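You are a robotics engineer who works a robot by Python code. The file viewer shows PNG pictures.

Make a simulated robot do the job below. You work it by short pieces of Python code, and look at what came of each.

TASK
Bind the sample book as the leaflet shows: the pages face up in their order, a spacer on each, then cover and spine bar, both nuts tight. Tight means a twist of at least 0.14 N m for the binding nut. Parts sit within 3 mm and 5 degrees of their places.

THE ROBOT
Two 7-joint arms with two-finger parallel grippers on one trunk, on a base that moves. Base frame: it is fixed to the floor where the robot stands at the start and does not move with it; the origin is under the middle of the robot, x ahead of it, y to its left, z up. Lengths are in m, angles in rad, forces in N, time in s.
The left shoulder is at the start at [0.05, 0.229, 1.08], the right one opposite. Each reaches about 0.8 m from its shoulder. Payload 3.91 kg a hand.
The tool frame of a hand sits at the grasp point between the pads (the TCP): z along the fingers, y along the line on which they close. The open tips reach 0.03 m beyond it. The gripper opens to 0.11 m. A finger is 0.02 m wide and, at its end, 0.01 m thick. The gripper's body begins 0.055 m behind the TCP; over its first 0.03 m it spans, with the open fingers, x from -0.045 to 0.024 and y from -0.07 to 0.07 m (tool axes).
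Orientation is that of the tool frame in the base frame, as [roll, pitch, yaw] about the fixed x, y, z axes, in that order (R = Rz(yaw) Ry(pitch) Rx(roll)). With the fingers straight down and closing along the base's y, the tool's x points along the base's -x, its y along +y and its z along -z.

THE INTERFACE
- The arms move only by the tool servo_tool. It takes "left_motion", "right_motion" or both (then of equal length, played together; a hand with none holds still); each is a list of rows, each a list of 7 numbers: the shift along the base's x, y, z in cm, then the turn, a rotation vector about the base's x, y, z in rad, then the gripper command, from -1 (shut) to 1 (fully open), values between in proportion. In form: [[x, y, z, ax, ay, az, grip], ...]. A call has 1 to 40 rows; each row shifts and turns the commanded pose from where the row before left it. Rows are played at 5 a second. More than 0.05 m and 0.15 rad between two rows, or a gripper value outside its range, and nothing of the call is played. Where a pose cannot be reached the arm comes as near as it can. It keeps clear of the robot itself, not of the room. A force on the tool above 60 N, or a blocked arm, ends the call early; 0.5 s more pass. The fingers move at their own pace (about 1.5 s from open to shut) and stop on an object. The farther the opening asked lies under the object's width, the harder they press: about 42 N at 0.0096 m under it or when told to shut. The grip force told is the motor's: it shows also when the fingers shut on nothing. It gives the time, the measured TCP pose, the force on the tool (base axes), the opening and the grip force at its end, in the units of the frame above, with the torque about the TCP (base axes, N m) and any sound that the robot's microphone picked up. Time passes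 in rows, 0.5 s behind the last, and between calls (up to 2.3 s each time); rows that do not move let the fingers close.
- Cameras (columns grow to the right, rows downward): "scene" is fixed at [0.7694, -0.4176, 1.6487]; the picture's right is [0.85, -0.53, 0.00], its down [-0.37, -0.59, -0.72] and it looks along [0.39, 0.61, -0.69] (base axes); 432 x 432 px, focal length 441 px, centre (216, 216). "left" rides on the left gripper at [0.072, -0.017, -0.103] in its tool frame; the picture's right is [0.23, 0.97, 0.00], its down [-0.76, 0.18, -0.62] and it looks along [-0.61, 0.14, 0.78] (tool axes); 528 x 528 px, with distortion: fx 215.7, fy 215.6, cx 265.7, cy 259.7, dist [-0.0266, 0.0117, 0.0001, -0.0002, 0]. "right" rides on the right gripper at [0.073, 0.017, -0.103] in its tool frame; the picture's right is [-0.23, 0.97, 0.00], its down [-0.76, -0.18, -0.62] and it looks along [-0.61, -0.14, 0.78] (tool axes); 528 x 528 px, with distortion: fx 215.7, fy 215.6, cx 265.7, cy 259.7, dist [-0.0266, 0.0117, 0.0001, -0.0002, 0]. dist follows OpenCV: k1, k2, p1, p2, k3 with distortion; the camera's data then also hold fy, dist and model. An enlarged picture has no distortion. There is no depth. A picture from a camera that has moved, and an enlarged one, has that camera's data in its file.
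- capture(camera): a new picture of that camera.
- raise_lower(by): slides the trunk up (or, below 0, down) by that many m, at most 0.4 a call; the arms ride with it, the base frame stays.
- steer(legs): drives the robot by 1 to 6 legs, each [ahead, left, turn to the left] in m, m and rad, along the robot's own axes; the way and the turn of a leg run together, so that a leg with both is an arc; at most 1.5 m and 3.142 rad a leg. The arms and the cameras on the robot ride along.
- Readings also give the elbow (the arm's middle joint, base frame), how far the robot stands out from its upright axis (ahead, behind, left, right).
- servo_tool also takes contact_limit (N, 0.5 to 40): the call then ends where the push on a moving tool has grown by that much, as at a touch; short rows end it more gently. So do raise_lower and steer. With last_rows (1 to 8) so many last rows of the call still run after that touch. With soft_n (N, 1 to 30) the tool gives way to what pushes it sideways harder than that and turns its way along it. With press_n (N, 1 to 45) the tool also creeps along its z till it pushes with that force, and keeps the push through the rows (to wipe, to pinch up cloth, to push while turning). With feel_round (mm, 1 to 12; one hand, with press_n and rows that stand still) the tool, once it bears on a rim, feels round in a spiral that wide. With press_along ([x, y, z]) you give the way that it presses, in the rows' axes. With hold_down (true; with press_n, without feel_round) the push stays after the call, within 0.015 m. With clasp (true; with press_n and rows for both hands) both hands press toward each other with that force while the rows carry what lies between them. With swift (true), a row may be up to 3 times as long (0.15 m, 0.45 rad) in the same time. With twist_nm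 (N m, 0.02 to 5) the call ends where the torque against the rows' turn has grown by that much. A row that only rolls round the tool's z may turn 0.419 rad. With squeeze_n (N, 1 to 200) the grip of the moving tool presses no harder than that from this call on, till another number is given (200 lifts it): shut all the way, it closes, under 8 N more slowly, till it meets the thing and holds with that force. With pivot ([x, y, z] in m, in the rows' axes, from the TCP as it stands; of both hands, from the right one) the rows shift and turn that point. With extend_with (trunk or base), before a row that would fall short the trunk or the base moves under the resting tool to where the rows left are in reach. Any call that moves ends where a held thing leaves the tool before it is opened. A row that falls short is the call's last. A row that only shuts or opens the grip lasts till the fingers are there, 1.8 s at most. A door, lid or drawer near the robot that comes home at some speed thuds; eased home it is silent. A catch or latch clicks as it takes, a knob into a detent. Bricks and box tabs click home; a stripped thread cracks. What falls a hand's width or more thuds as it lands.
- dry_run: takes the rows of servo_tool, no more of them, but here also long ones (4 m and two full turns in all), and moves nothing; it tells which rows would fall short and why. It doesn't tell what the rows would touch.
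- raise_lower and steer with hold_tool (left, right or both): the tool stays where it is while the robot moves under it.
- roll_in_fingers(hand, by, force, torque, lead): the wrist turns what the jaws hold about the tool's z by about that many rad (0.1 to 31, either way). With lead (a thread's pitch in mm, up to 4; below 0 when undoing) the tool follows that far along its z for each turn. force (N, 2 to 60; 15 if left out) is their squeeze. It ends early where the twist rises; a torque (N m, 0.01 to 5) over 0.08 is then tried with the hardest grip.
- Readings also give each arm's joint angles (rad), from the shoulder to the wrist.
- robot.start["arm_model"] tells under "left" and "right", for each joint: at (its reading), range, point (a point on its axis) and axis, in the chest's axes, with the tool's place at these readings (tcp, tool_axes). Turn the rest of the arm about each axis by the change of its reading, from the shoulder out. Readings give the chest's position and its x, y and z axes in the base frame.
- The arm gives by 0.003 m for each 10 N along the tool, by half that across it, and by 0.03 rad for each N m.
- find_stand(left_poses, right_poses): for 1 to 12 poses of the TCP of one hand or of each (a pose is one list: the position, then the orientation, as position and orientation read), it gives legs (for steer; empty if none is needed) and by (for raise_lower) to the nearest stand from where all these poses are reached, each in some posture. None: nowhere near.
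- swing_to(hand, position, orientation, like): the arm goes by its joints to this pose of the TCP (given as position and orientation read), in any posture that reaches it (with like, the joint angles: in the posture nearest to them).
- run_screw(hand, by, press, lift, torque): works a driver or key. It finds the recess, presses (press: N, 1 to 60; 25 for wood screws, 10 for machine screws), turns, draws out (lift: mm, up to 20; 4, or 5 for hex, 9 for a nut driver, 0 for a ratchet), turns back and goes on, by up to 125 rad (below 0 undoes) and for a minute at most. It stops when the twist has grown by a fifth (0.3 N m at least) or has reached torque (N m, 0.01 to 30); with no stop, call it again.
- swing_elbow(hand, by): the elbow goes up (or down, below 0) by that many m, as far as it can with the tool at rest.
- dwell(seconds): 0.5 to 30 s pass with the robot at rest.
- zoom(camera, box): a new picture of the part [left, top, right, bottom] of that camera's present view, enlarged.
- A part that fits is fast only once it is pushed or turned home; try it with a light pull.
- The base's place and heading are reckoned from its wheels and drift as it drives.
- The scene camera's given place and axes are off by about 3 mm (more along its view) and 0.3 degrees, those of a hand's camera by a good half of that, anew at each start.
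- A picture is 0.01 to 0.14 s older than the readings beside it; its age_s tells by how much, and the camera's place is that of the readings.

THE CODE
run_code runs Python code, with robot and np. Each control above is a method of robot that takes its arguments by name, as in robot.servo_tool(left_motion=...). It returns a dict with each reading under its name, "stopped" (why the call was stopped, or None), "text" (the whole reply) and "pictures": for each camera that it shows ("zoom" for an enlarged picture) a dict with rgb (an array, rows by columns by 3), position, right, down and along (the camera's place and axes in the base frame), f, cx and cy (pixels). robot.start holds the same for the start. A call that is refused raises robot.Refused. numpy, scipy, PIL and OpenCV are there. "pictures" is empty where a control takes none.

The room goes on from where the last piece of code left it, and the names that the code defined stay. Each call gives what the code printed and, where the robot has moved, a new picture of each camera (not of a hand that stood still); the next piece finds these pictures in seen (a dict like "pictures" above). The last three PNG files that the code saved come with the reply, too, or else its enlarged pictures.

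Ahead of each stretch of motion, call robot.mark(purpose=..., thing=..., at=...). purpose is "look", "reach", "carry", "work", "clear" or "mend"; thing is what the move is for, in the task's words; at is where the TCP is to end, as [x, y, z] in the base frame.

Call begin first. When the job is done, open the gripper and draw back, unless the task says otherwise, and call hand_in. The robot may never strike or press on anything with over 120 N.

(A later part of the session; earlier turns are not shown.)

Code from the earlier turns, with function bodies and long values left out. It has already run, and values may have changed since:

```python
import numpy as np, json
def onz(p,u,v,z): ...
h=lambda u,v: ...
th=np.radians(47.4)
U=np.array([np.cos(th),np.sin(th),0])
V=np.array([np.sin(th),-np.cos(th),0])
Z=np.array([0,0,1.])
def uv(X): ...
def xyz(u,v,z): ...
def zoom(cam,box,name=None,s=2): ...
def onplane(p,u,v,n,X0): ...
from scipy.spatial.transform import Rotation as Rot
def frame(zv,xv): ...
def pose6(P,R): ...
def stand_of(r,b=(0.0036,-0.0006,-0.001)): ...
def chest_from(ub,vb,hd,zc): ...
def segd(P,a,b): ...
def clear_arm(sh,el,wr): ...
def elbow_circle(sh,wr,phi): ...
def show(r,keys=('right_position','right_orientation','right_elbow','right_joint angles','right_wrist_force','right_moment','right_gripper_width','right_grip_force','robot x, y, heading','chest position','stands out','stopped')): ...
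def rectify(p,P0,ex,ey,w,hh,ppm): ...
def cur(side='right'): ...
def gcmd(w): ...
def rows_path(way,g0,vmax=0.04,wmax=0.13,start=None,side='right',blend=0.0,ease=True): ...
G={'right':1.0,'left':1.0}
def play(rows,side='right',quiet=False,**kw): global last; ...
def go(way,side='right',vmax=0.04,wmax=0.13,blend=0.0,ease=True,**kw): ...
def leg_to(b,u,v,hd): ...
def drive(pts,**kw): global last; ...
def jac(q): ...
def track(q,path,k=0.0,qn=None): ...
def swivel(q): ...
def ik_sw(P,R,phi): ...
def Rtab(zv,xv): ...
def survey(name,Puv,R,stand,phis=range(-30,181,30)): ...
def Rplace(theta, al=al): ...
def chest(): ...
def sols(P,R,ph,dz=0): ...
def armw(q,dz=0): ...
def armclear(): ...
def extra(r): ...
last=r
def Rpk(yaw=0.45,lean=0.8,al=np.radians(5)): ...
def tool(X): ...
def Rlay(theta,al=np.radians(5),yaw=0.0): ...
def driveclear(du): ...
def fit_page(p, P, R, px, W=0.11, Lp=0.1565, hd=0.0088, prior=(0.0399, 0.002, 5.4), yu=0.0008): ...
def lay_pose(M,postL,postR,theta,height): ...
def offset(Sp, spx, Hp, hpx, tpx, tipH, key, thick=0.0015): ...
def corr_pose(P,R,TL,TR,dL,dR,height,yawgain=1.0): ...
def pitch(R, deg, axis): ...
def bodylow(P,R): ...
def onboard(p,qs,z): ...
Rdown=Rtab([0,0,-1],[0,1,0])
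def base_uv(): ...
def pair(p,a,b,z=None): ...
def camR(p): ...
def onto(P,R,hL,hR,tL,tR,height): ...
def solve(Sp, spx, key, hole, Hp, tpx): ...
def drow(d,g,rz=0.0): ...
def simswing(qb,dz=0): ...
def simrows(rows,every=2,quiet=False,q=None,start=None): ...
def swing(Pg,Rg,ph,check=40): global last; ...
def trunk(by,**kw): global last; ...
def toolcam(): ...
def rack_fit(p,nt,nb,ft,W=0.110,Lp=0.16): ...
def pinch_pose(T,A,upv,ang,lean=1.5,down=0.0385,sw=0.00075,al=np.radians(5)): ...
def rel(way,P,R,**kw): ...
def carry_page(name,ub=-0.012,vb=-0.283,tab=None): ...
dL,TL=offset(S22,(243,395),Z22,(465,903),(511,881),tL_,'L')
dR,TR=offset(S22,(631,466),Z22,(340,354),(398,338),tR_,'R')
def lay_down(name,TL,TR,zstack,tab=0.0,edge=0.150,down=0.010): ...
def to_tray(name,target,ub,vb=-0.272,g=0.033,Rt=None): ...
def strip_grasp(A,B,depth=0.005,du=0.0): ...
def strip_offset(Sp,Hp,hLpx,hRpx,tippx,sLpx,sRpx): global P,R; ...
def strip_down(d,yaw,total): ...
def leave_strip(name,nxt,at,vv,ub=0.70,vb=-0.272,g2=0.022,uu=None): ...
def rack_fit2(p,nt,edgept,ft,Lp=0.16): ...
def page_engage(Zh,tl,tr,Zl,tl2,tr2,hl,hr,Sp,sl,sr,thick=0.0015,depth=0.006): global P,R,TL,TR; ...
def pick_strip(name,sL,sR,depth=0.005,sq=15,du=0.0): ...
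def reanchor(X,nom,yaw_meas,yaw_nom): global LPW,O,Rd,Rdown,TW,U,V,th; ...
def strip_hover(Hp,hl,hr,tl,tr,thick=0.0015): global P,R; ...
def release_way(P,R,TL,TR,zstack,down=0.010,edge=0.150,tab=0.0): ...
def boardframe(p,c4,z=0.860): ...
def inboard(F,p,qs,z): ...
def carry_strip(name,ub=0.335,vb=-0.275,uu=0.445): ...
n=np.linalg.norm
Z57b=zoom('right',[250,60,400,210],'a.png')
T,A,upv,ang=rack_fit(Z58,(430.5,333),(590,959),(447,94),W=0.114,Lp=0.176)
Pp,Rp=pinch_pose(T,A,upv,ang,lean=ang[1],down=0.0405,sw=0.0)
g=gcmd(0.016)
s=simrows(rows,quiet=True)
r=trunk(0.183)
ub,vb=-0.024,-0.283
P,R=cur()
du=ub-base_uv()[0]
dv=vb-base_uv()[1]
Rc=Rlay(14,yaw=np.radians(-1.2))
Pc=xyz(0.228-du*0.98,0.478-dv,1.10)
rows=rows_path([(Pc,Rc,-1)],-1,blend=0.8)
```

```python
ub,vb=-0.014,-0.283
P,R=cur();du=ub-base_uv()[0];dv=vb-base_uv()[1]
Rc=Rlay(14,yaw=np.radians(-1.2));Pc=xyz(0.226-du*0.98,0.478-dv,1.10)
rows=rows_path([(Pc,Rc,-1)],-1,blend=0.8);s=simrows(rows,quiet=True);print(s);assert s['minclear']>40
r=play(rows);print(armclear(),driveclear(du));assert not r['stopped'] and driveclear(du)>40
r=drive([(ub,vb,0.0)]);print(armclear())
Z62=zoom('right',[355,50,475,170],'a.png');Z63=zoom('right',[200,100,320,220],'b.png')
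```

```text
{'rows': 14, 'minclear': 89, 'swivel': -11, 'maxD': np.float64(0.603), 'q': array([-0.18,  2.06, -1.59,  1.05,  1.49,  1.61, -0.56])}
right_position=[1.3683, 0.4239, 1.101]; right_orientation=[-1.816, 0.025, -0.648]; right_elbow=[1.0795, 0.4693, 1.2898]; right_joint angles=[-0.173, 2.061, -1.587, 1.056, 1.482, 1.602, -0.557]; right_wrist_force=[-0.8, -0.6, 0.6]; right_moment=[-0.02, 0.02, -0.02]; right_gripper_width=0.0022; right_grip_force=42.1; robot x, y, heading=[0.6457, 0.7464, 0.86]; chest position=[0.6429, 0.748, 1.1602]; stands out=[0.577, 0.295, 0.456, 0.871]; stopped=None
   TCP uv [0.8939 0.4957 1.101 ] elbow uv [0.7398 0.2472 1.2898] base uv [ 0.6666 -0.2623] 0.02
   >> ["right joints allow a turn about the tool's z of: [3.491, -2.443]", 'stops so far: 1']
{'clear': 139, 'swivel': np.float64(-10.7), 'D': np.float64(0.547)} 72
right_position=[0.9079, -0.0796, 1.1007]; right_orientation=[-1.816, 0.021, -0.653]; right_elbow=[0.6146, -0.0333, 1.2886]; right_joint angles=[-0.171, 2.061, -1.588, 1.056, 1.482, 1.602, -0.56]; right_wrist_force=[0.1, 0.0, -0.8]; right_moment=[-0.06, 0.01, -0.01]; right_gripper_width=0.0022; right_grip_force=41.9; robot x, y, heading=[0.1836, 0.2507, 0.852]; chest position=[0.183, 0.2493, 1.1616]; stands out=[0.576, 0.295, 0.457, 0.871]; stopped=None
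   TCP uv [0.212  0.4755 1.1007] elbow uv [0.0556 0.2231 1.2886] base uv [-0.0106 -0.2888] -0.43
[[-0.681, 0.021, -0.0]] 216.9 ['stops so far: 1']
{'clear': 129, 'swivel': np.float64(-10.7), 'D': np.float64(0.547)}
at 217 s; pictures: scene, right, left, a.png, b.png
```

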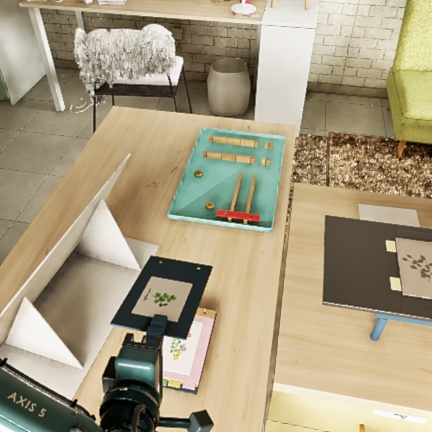

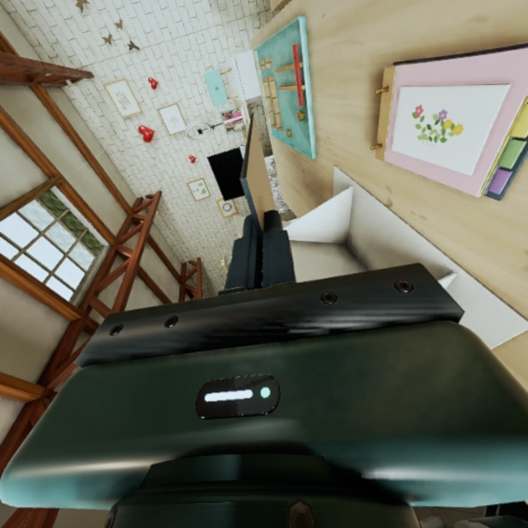

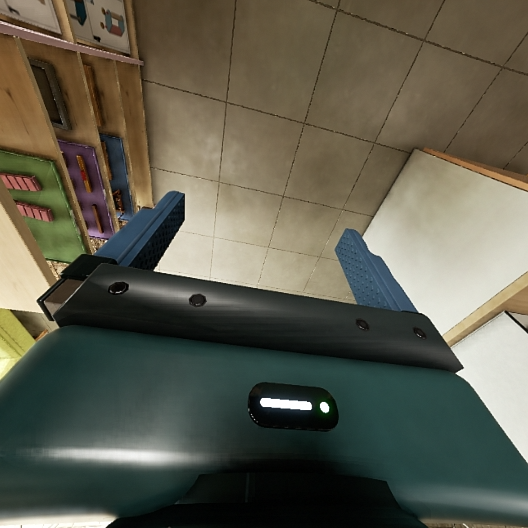

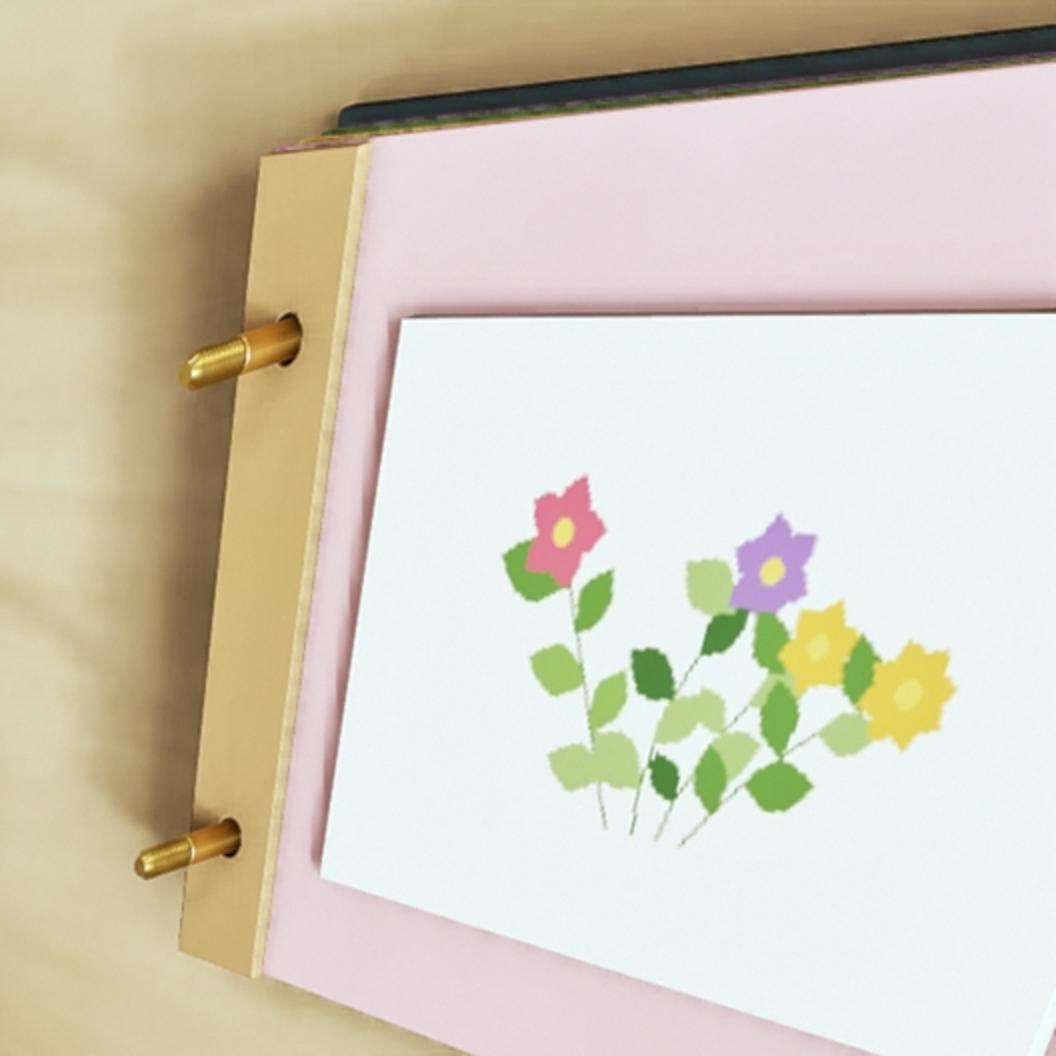

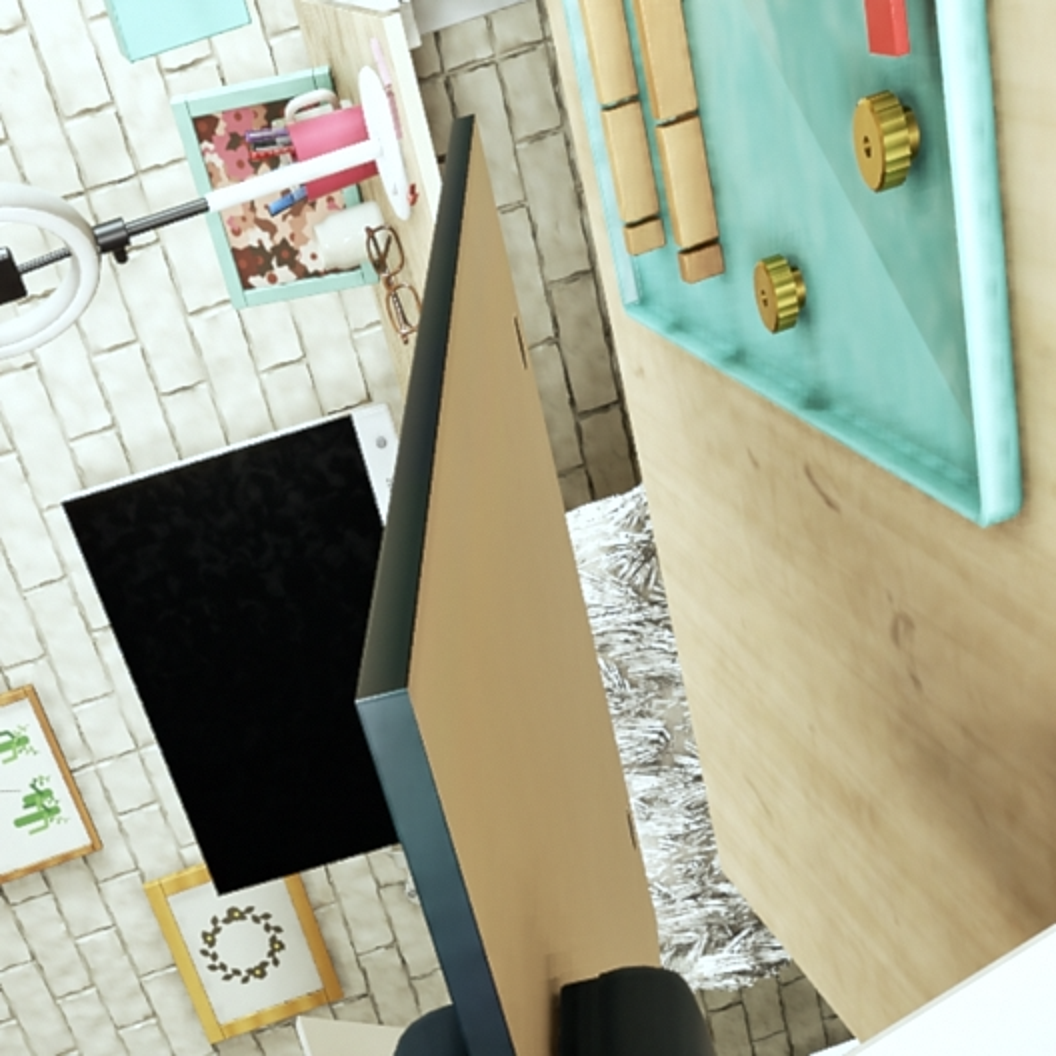

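```python
P,R=toolcam()
Sq=zoom('scene',[105,245,225,365],'a.png')
for hd in (0.009,0.011,0.013):
    M=fit_page(Z63,P,R,[(408,688),(473,116),(520,342),(633,829)],0.114,Lp=0.176,hd=hd,prior=(0.0416,0.003,5.1),yu=0.0005)
pair(Z62,(142,866),(187,373));tL,tR=pair(Z62,(142,866),(187,373),z=0.893)
```

```text
fit [ 0.0424 -0.0004  0.0758  0.0013 -0.004   0.0038] res [-0.1  0.1  0.2  1.5  0.  -1.3 -0.3 -0.7  0.5 -2.3 -1.3  0.8 -0.2  0.2]
fit [ 0.0419  0.0015  0.0792  0.001  -0.0027  0.0049] res [-0.   0.   0.2  0.5 -0.1 -0.2 -0.1 -0.5  0.2 -1.  -1.   0.5 -0.1  0.2]
fit [ 0.0413  0.0034  0.0826  0.0007 -0.0015  0.006 ] res [-0.  -0.   0.2 -0.6 -0.3  0.8  0.1 -0.2 -0.2  0.3 -0.6  0.2 -0.1  0.3]
L [0.4125 0.4299 0.8926] R [0.4117 0.498  0.8926] yaw -0.64 len 0.0681
L [0.4119 0.4302 0.893 ] R [0.4112 0.4981 0.893 ] yaw -0.64 len 0.068
at 217 s; pictures: a.png
```

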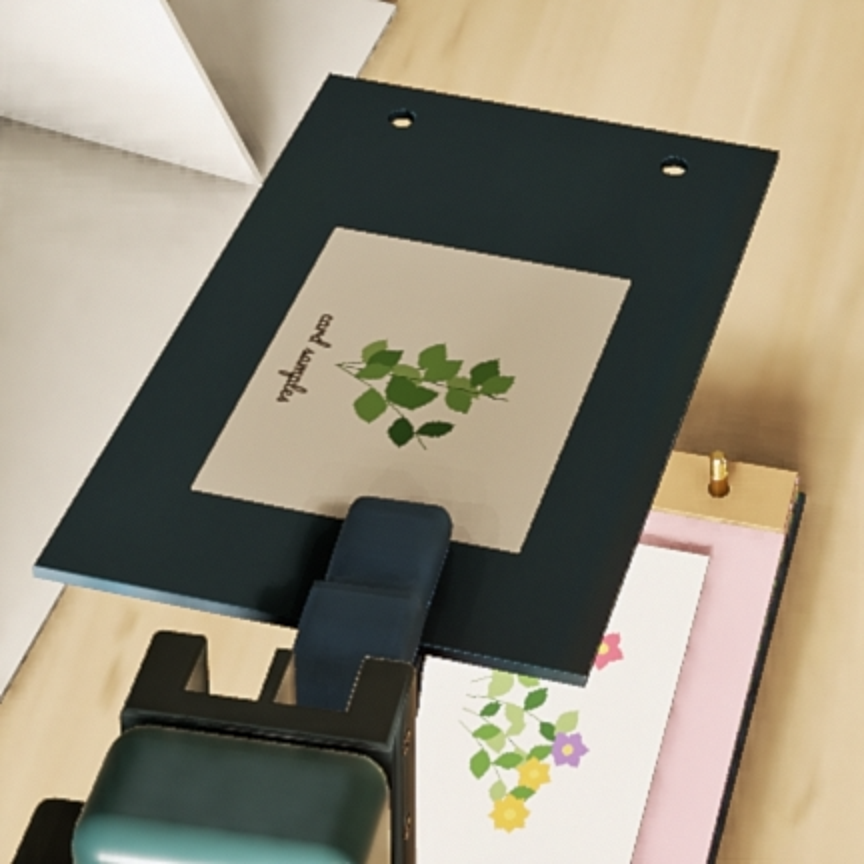

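```python
import cv2
Hm=cv2.getPerspectiveTransform(np.float32([(331,74),(779,151),(587,677),(34,567)]),np.float32([(0,0),(114,0),(114,176),(0,176)]))
print(cv2.perspectiveTransform(np.float32([[(401,117),(674,164)]]),Hm))
M=fit_page(Z63,P,R,[(408,688),(473,116),(520,342),(633,829)],0.114,Lp=0.176,hd=0.012,prior=(0.0416,0.003,5.1),yu=0.0005)
bias=0.002*U-0.0004*V
Pl,Rl=lay_pose(M,tL+bias,tR+bias,14,0.008);print(uv(Pl),bodylow(Pl,Rl))
rows=rel([(Pl+0.035*Z,Rl,-1),(Pl,Rl,-1)],P,R,vmax=0.03,blend=0.8);print(simrows(rows))
print([uv(Pl+Rl@m).round(4) for m in M])
```

```text
[[[22.194685 12.257655]
  [90.73144  12.128862]]]
fit [ 0.0416  0.0025  0.0809  0.0009 -0.0021  0.0054] res [-0.   0.   0.2 -0.1 -0.2  0.3 -0.  -0.3 -0.  -0.4 -0.8  0.4 -0.1  0.3]
[0.2489 0.4777 0.9432] 0.8957866185151135
0 tip [0.245 0.474 1.08 ] low 1.04 D 0.547 [-0.19  2.04 -1.55  1.05  1.47  1.58 -0.58] 123
2 tip [0.261 0.474 1.028] low 0.988 D 0.554 [-0.22  1.93 -1.45  1.01  1.44  1.51 -0.64] 95
4 tip [0.275 0.475 0.976] low 0.936 D 0.565 [-0.25  1.79 -1.31  0.91  1.37  1.43 -0.66] 70
6 tip [0.278 0.475 0.935] low 0.895 D 0.576 [-0.25  1.67 -1.23  0.81  1.28  1.39 -0.67] 57
{'rows': 7, 'minclear': 57, 'swivel': 5, 'maxD': np.float64(0.576), 'q': array([-0.25,  1.67, -1.23,  0.81,  1.28,  1.39, -0.67])}
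[array([0.2538, 0.519 , 0.9407]), array([0.4246, 0.5209, 0.8981]), array([0.4132, 0.4978, 0.901 ]), array([0.4139, 0.4297, 0.901 ])]
at 217 s; pictures: none, as the robot has not moved
```

```python
r=play(rows);print(armclear())
S64=zoom('scene',[152,268,224,340],'a.png');Z64=zoom('right',[225,105,335,215],'b.png')
```

```text
right_position=[0.9319, -0.0537, 0.9429]; right_orientation=[-1.814, 0.021, -0.651]; right_elbow=[0.6271, -0.0606, 1.1716]; right_joint angles=[-0.185, 1.665, -1.299, 0.813, 1.292, 1.388, -0.677]; right_wrist_force=[0.0, -0.2, 0.7]; right_moment=[0.0, 0.04, 0.05]; right_gripper_width=0.0022; right_grip_force=42.1; robot x, y, heading=[0.1833, 0.2505, 0.852]; chest position=[0.183, 0.2491, 1.1616]; stands out=[0.576, 0.295, 0.456, 0.873]; stopped=None
   TCP uv [0.2473 0.4768 0.9429] elbow uv [0.0431 0.2504 1.1716] base uv [-0.011  -0.2889] -0.43
   >> ["right joints allow a turn about the tool's z of: [3.665, -2.269]", 'stops so far: 1']
{'clear': 60, 'swivel': np.float64(5.2), 'D': np.float64(0.576)}
at 219 s; pictures: scene, right, a.png, b.png
```

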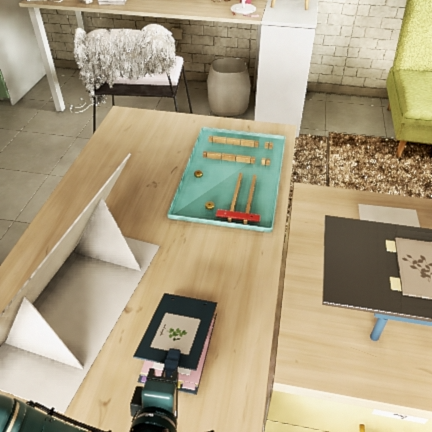

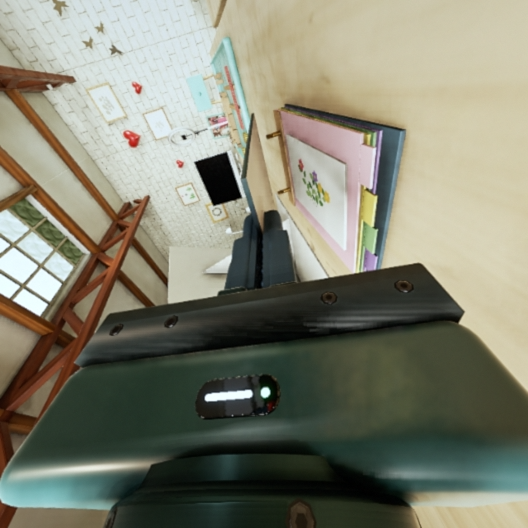

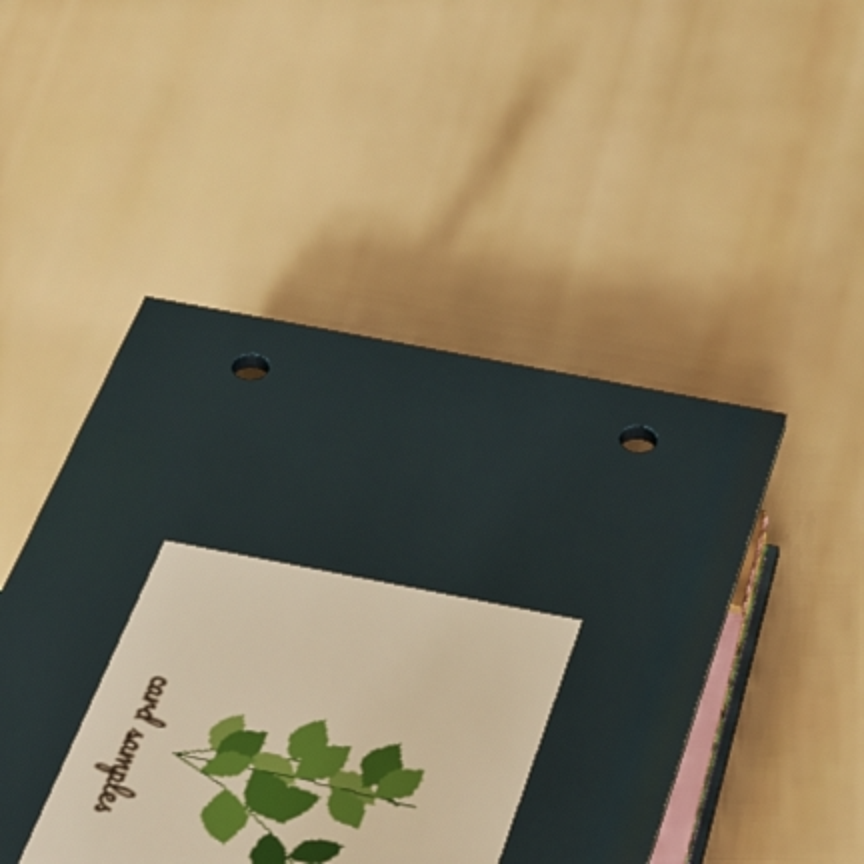

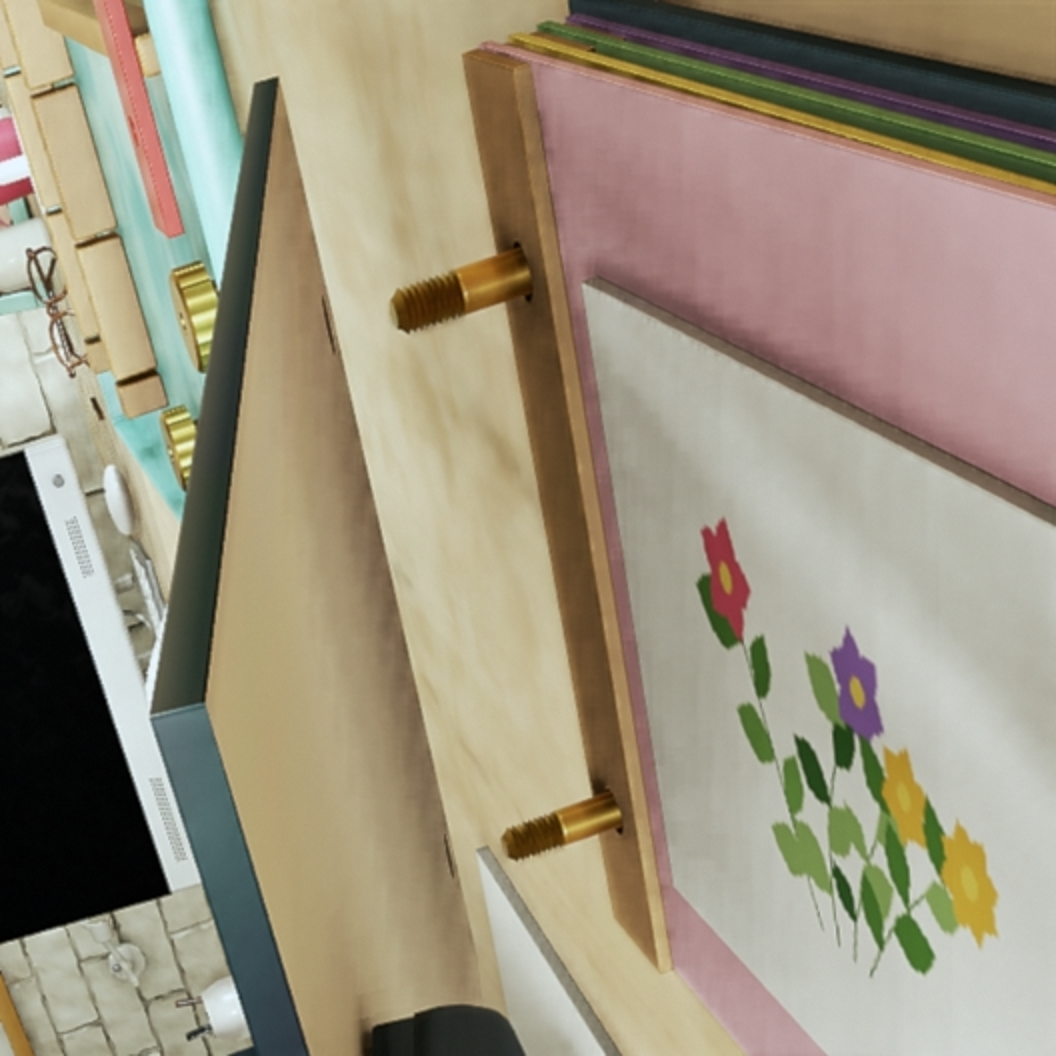

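```python
rows=page_engage(Z62,(142,866),(187,373),Z64,(502,845),(390,311),(450,855),(329,324),S64,(251,366),(638,438),thick=0.0026,depth=0.006)
print(np.round(rows,3))
Z64t=zoom('right',[260,125,290,155],'a.png')
# post length above the spacer
a=onplane(Z64,*h(390,311),np.cross(Z,TR-TL)/n(TR-TL),TR);b=onplane(Z64,*h(527,272),np.cross(Z,TR-TL)/n(TR-TL),TR);print(uv(a),uv(b))
```

```text
[0.4109 0.4312 0.894 ] [0.4098 0.499  0.8941] [array([-0.3, -2.8]), array([1.1, 3. ])] [array([-0.5, -1.7]), array([0.9, 1.8])]
L hole-tip (u,v,z) mm [2.37 0.26 7.1 ] res [-0.24  0.07 -0.11 -0.22]
R hole-tip (u,v,z) mm [2.52 0.36 6.95] res [-0.27  0.02 -0.07 -0.2 ]
yaw corr -0.07
[[-0.099 -0.077 -0.201  0.    -0.    -0.001 -1.   ]
 [-0.099 -0.077 -0.201 -0.     0.    -0.001 -1.   ]
 [ 0.     0.    -0.3    0.     0.     0.    -1.   ]
 [ 0.     0.    -0.3    0.     0.     0.    -1.   ]
 [ 0.     0.    -0.3    0.     0.     0.    -1.   ]]
[0.41   0.4997 0.8941] [0.41   0.499  0.8772]
at 219 s; pictures: a.png
```

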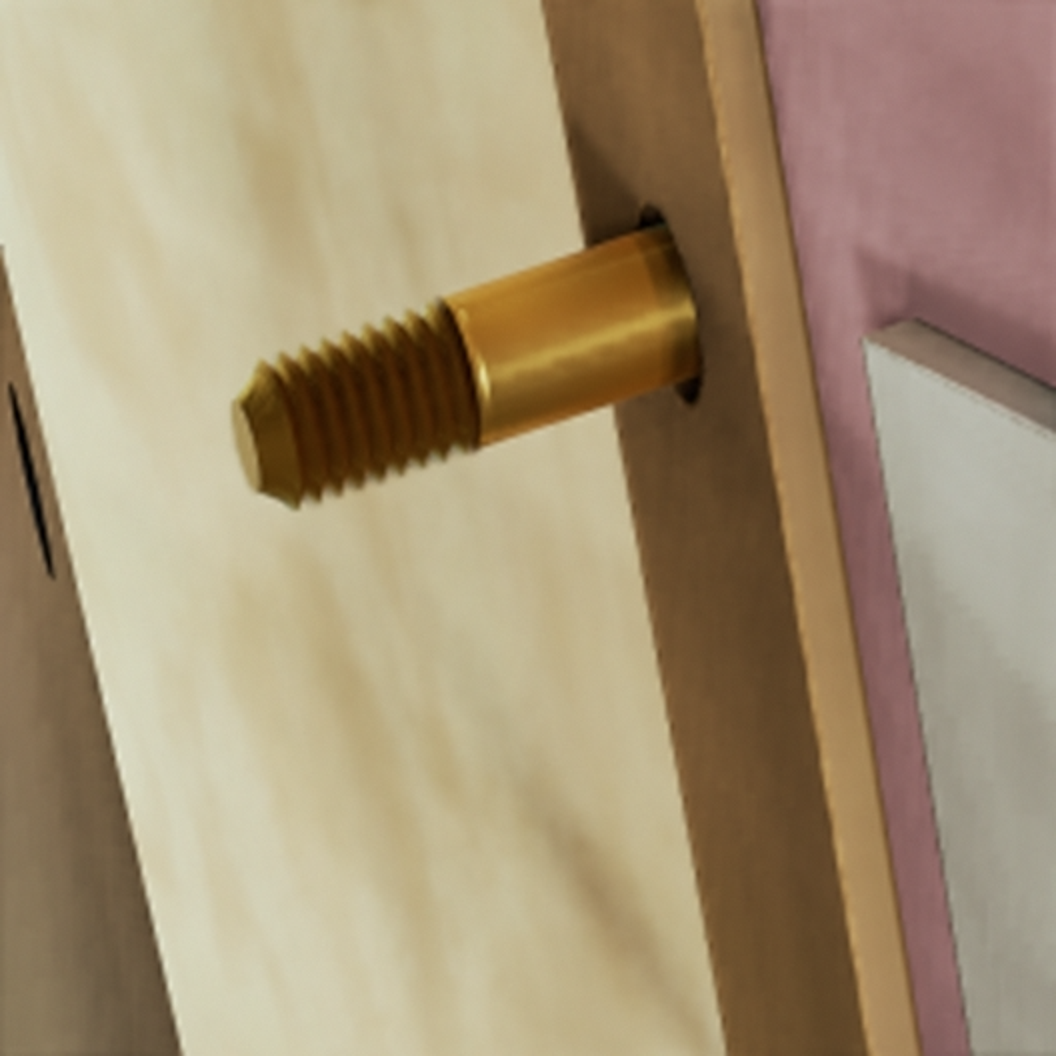

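```python
r=play(rows,contact_limit=4)
S65=zoom('scene',[152,268,224,340],'a.png');Z65=zoom('right',[225,105,335,215],'b.png')
```

```text
right_position=[0.931, -0.0544, 0.928]; right_orientation=[-1.814, 0.021, -0.653]; right_elbow=[0.6277, -0.0637, 1.1599]; right_joint angles=[-0.18, 1.627, -1.292, 0.778, 1.276, 1.386, -0.679]; right_wrist_force=[0.3, 0.0, -1.0]; right_moment=[-0.03, 0.02, 0.01]; right_gripper_width=0.0022; right_grip_force=42.3; robot x, y, heading=[0.1833, 0.2505, 0.852]; chest position=[0.1829, 0.2492, 1.1616]; stands out=[0.576, 0.295, 0.456, 0.873]; stopped=None
   TCP uv [0.2461 0.4766 0.928 ] elbow uv [0.0411 0.2529 1.1599] base uv [-0.011  -0.2889] -0.43
   >> ["right joints allow a turn about the tool's z of: [3.665, -2.269]", 'stops so far: 1']
at 220 s; pictures: scene, right, a.png, b.png
```

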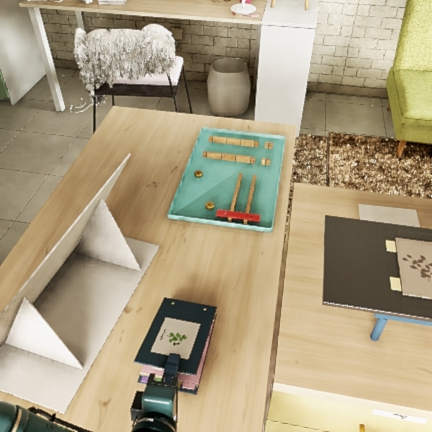

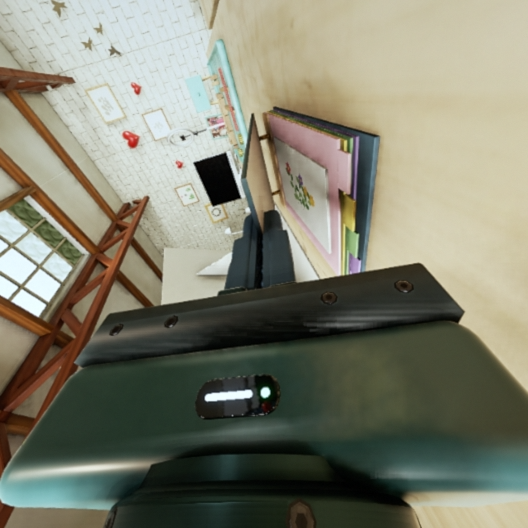

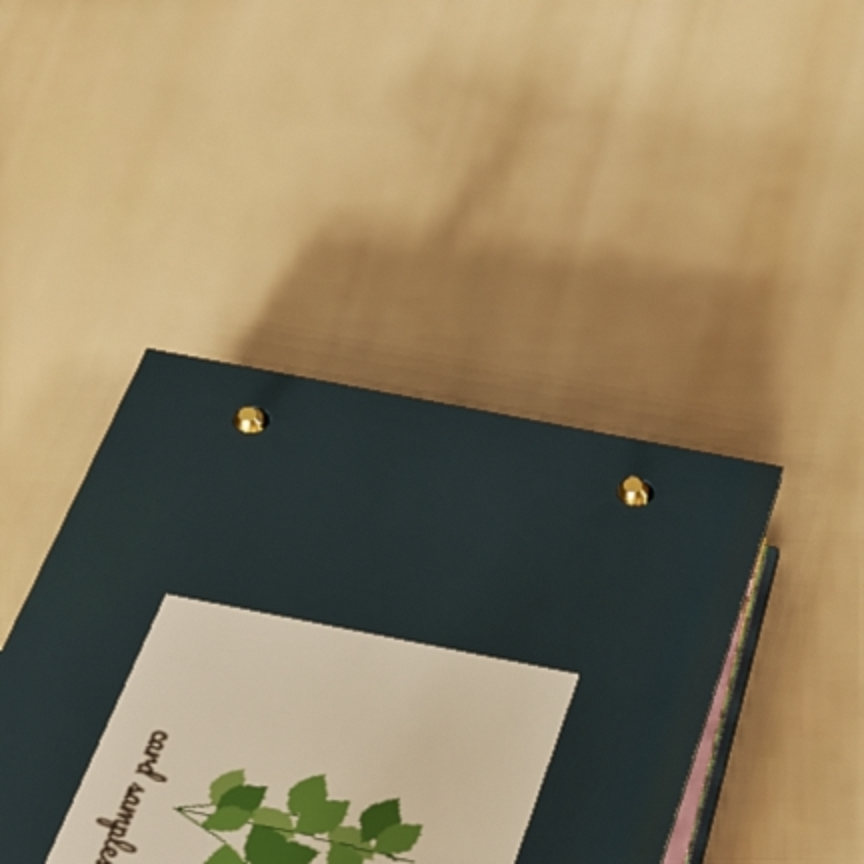

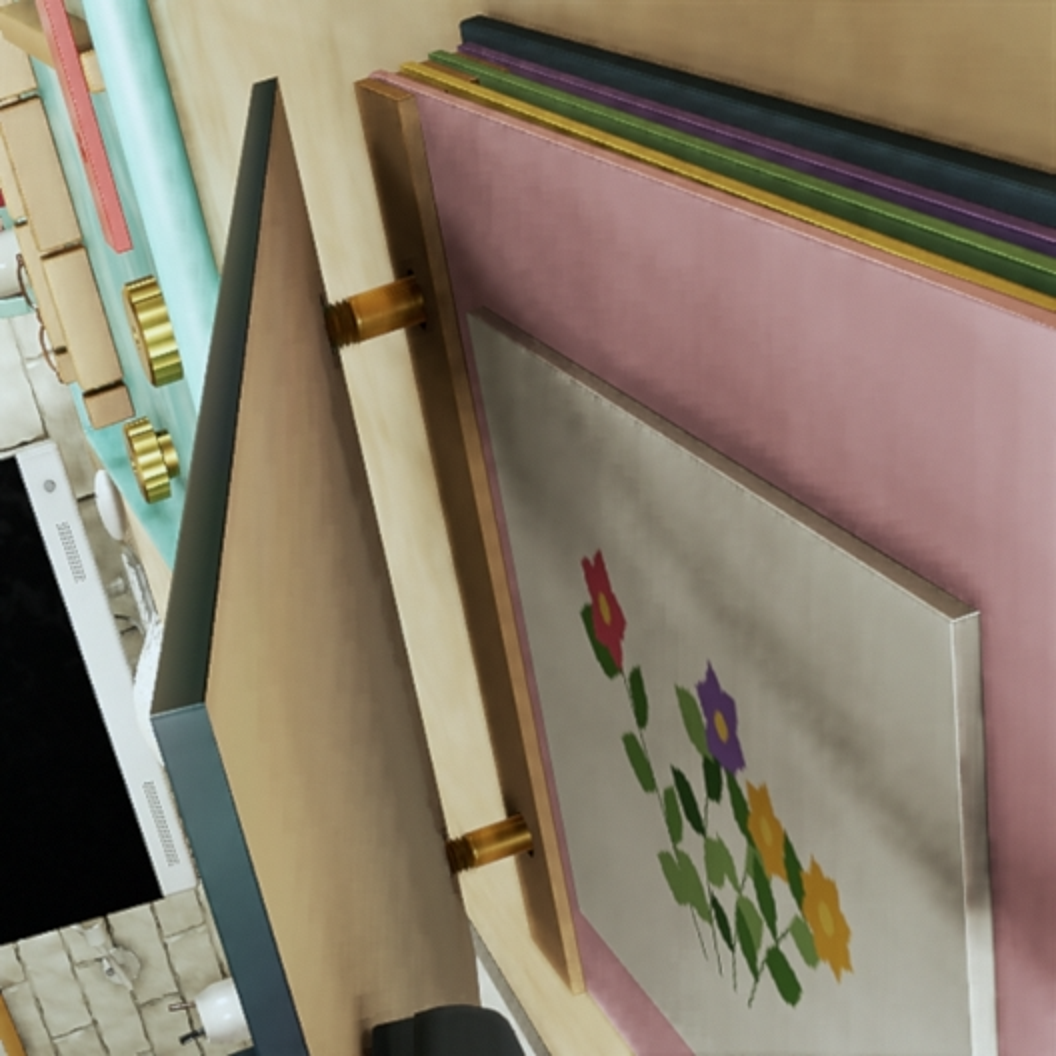

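```python
r=lay_down('cover',TL,TR,0.8742,tab=0.0,edge=0.164,down=0.007)
S66=zoom('scene',[120,285,240,405],'a.png');Z66=zoom('right',[200,80,380,260],'b.png')
```

```text
[([0.246, 0.476, 0.921], 0.8736), ([0.238, 0.476, 0.913], 0.8869), ([0.212, 0.476, 0.914], 0.8884)] {'rows': 14, 'minclear': 56, 'swivel': -1, 'maxD': np.float64(0.581), 'q': array([-0.23,  1.75, -1.35,  0.89,  1.14,  1.26, -0.62])}
right_position=[0.9307, -0.0535, 0.9235]; right_orientation=[-1.814, 0.021, -0.653]; right_elbow=[0.6262, -0.0624, 1.1543]; right_joint angles=[-0.176, 1.607, -1.285, 0.764, 1.265, 1.381, -0.682]; right_wrist_force=[-0.3, -0.1, 0.2]; right_moment=[0.01, 0.02, 0.0]; right_gripper_width=0.0022; right_grip_force=41.6; robot x, y, heading=[0.1833, 0.2505, 0.852]; chest position=[0.1828, 0.2493, 1.1616]; stands out=[0.576, 0.295, 0.457, 0.872]; stopped=None
   TCP uv [0.2466 0.4758 0.9235] elbow uv [0.0411 0.2509 1.1543] base uv [-0.011  -0.2889] -0.43
   >> ["right joints allow a turn about the tool's z of: [3.665, -2.269]", 'stops so far: 1']
right_position=[0.909, -0.0792, 0.9152]; right_orientation=[-2.11, 0.045, -0.655]; right_elbow=[0.6296, -0.0527, 1.1942]; right_joint angles=[-0.23, 1.744, -1.363, 0.88, 1.14, 1.279, -0.609]; right_wrist_force=[0.7, -1.1, 0.0]; right_moment=[0.03, -0.02, -0.01]; right_gripper_width=0.0179; right_grip_force=0.0; robot x, y, heading=[0.1833, 0.2505, 0.852]; chest position=[0.1828, 0.2493, 1.1616]; stands out=[0.576, 0.295, 0.457, 0.873]; stopped=None
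   TCP uv [0.213  0.4761 0.9152] elbow uv [0.0507 0.2472 1.1942] base uv [-0.011  -0.2889] -0.43
   >> ["right joints allow a turn about the tool's z of: [3.491, -2.269]", 'stops so far: 1']
{'clear': 66, 'swivel': np.float64(-1.5), 'D': np.float64(0.569)}
at 224 s; pictures: scene, right, a.png, b.png
```

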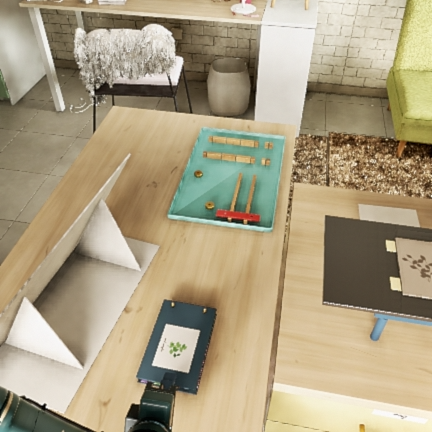

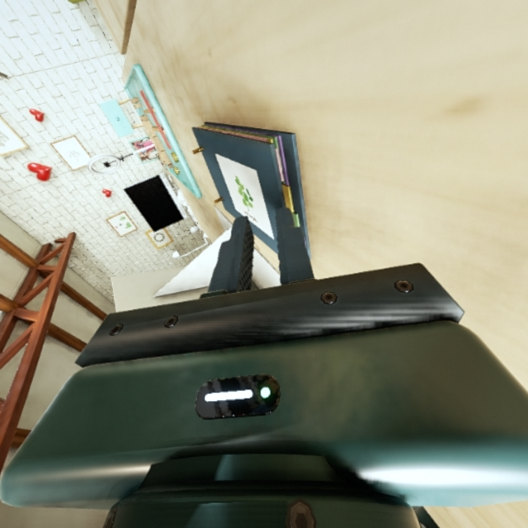

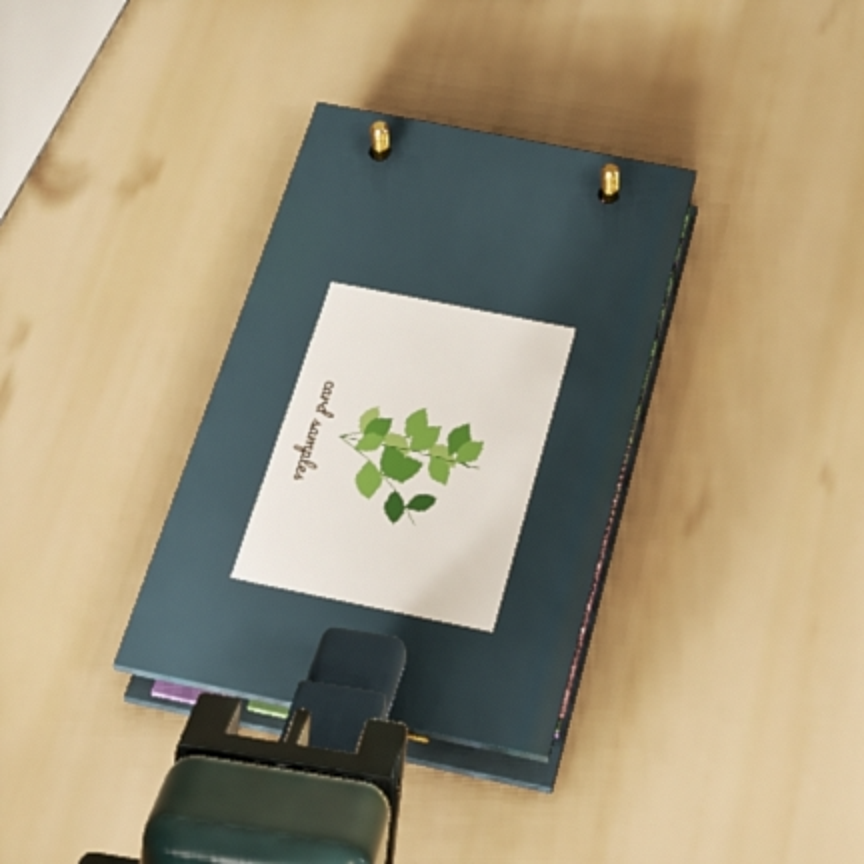

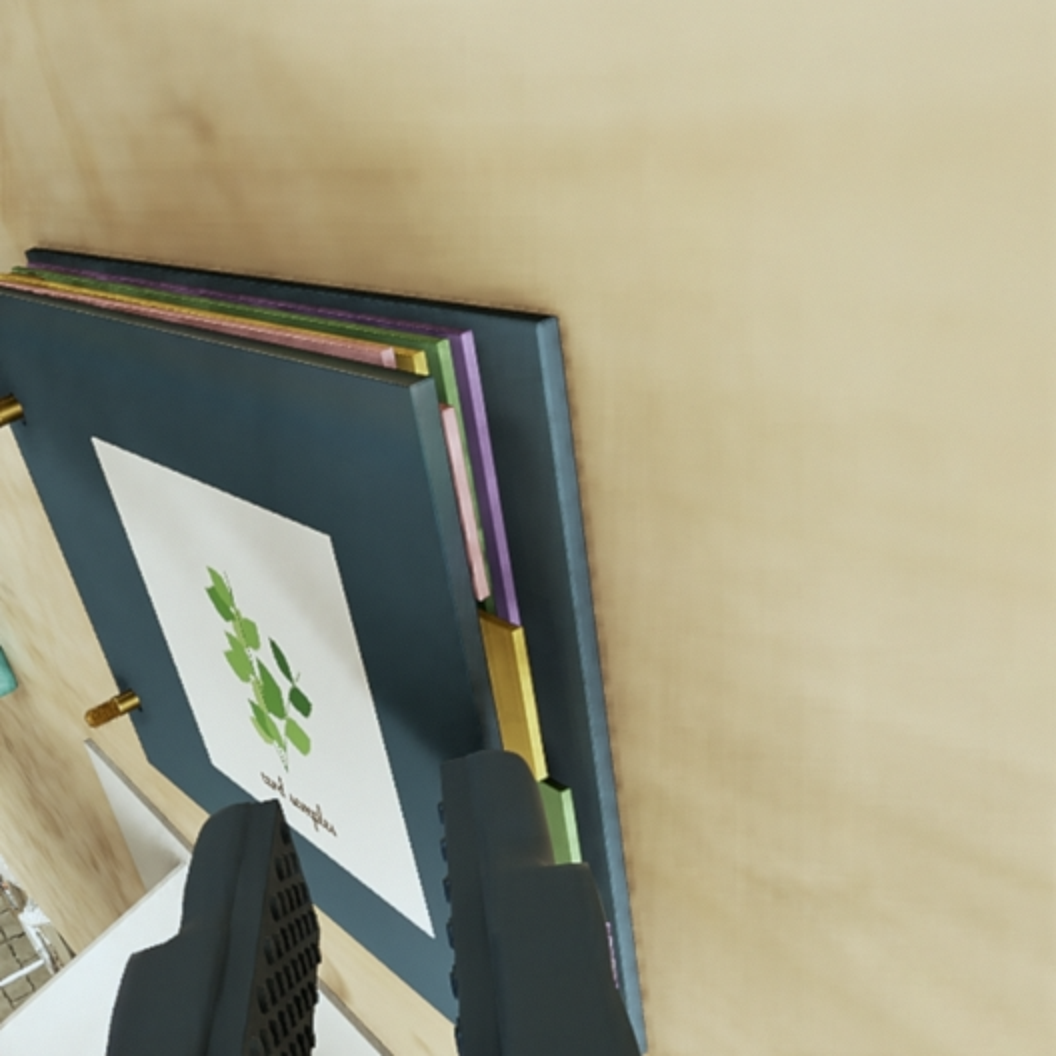

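```python
bL,bR=pair(Z57b,(400,902),(320,357))
zb=bL[2]
for nm,q in dict(c1=(202,171),c2=(376,108),c3=(483,1016),c4=(357,1046)).items(): print(nm,uv(onz(Z57b,*h(*q),zb)))
for z in (0.865,0.868,0.871): print('rim',z,uv(onz(Z57b,*h(555,530),z)),uv(onz(Z57b,*h(530,530),z)))
Sr=zoom('scene',[195,185,285,240],'a.png')
Z67=zoom('right',[115,55,215,155],'b.png')
```

```text
L [0.6997 0.4885 0.8769] R [0.6996 0.5566 0.8769] yaw -0.07 len 0.0681
c1 [0.7094 0.577  0.8769]
c2 [0.6897 0.5773 0.8769]
c3 [0.6898 0.4674 0.8769]
c4 [0.7094 0.4675 0.8769]
rim 0.865 [0.6712 0.5285 0.865 ] [0.6745 0.5294 0.865 ]
rim 0.868 [0.6719 0.5292 0.868 ] [0.6751 0.53   0.868 ]
rim 0.871 [0.6725 0.5298 0.871 ] [0.6757 0.5306 0.871 ]
at 224 s; pictures: a.png, b.png
```

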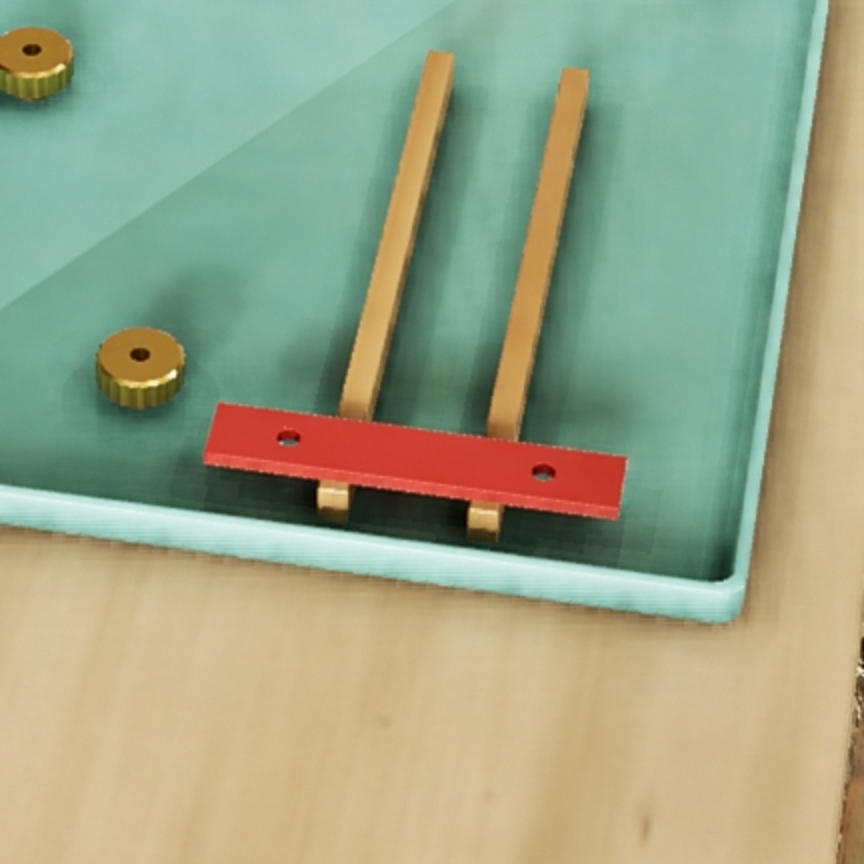

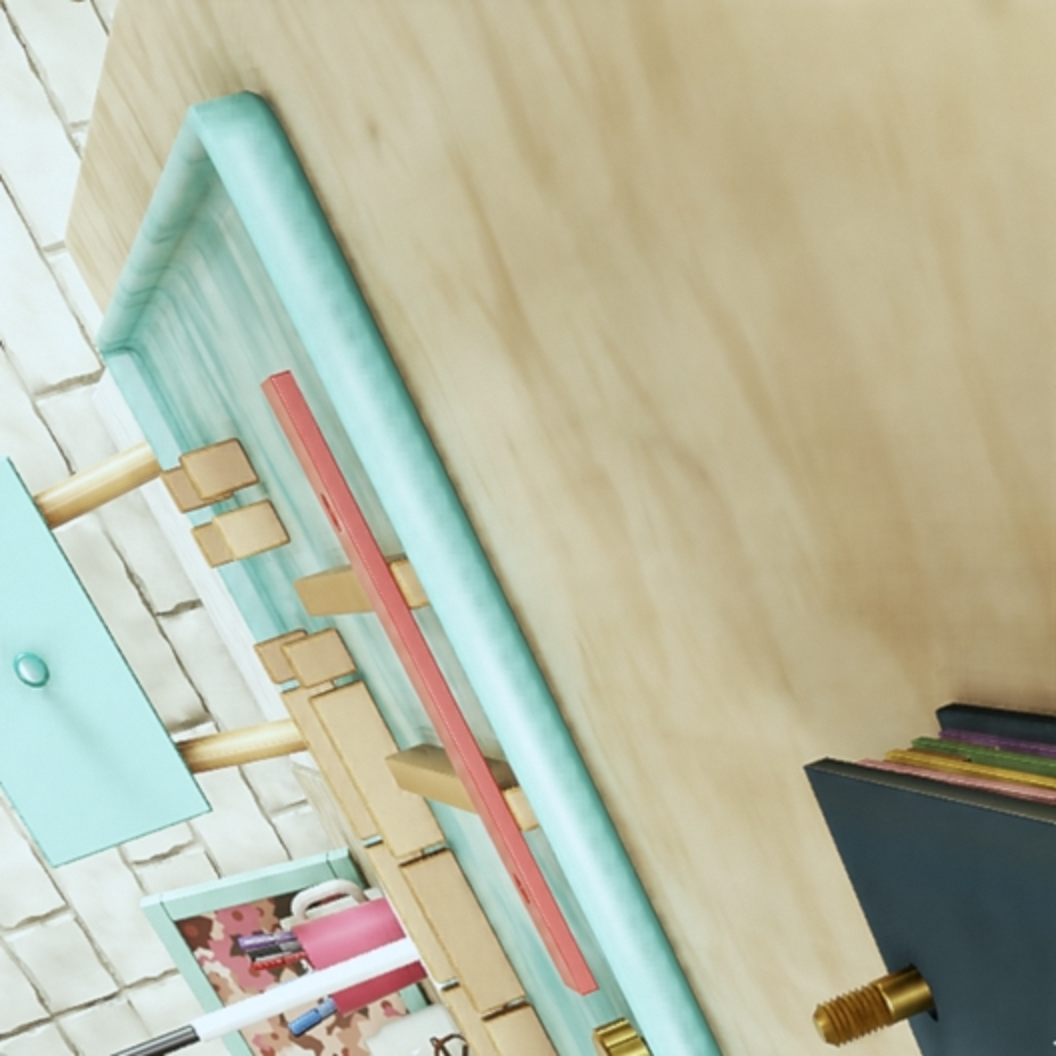

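```python
def simdrive(q,du,dv=0):
    p,R_,pts=armw(q)
    return min(int(1000*clear_arm(*[pts[i]+(U*du+V*dv)*t for i in (1,3,5)])) for t in np.linspace(0,1,40))
def tray_rows(target,ub,vb,g):
    du=ub-base_uv()[0];dv=vb-base_uv()[1];P,R=cur();dh=th-last['robot x, y, heading'][2]
    Pc=xyz(target[0]-du-0.78*dh,target[1]-dv,target[2])
    way=[(P+0.03*Z-0.012*U,pitch(R,8,np.cross(Z,U)),gcmd(0.025)),(Pc,Rot.from_rotvec(-Z*dh).as_matrix()@Rdown,gcmd(g))]
    rows=rows_path(way,G['right'],blend=0.8);s=simrows(rows,quiet=True);print(s,uv(Pc),simdrive(s['q'],du,dv));return rows,du
for ub in (0.58,0.61,0.64):
    rows,du=tray_rows((0.700,0.5225,0.975),ub,-0.270,0.030)
```

```text
{'rows': 9, 'minclear': 72, 'swivel': -35, 'maxD': np.float64(0.567), 'q': array([-0.78,  2.1 , -1.37,  0.9 ,  0.65,  1.2 , -0.15])} [0.1031 0.5036 0.975 ] 62
{'rows': 9, 'minclear': 74, 'swivel': -36, 'maxD': np.float64(0.564), 'q': array([-0.73,  2.08, -1.46,  0.92,  0.69,  1.2 , -0.22])} [0.0731 0.5036 0.975 ] 64
{'rows': 9, 'minclear': 74, 'swivel': -38, 'maxD': np.float64(0.563), 'q': array([-0.69,  2.05, -1.54,  0.93,  0.72,  1.21, -0.29])} [0.0431 0.5036 0.975 ] 63
at 224 s; pictures: none, as the robot has not moved
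```

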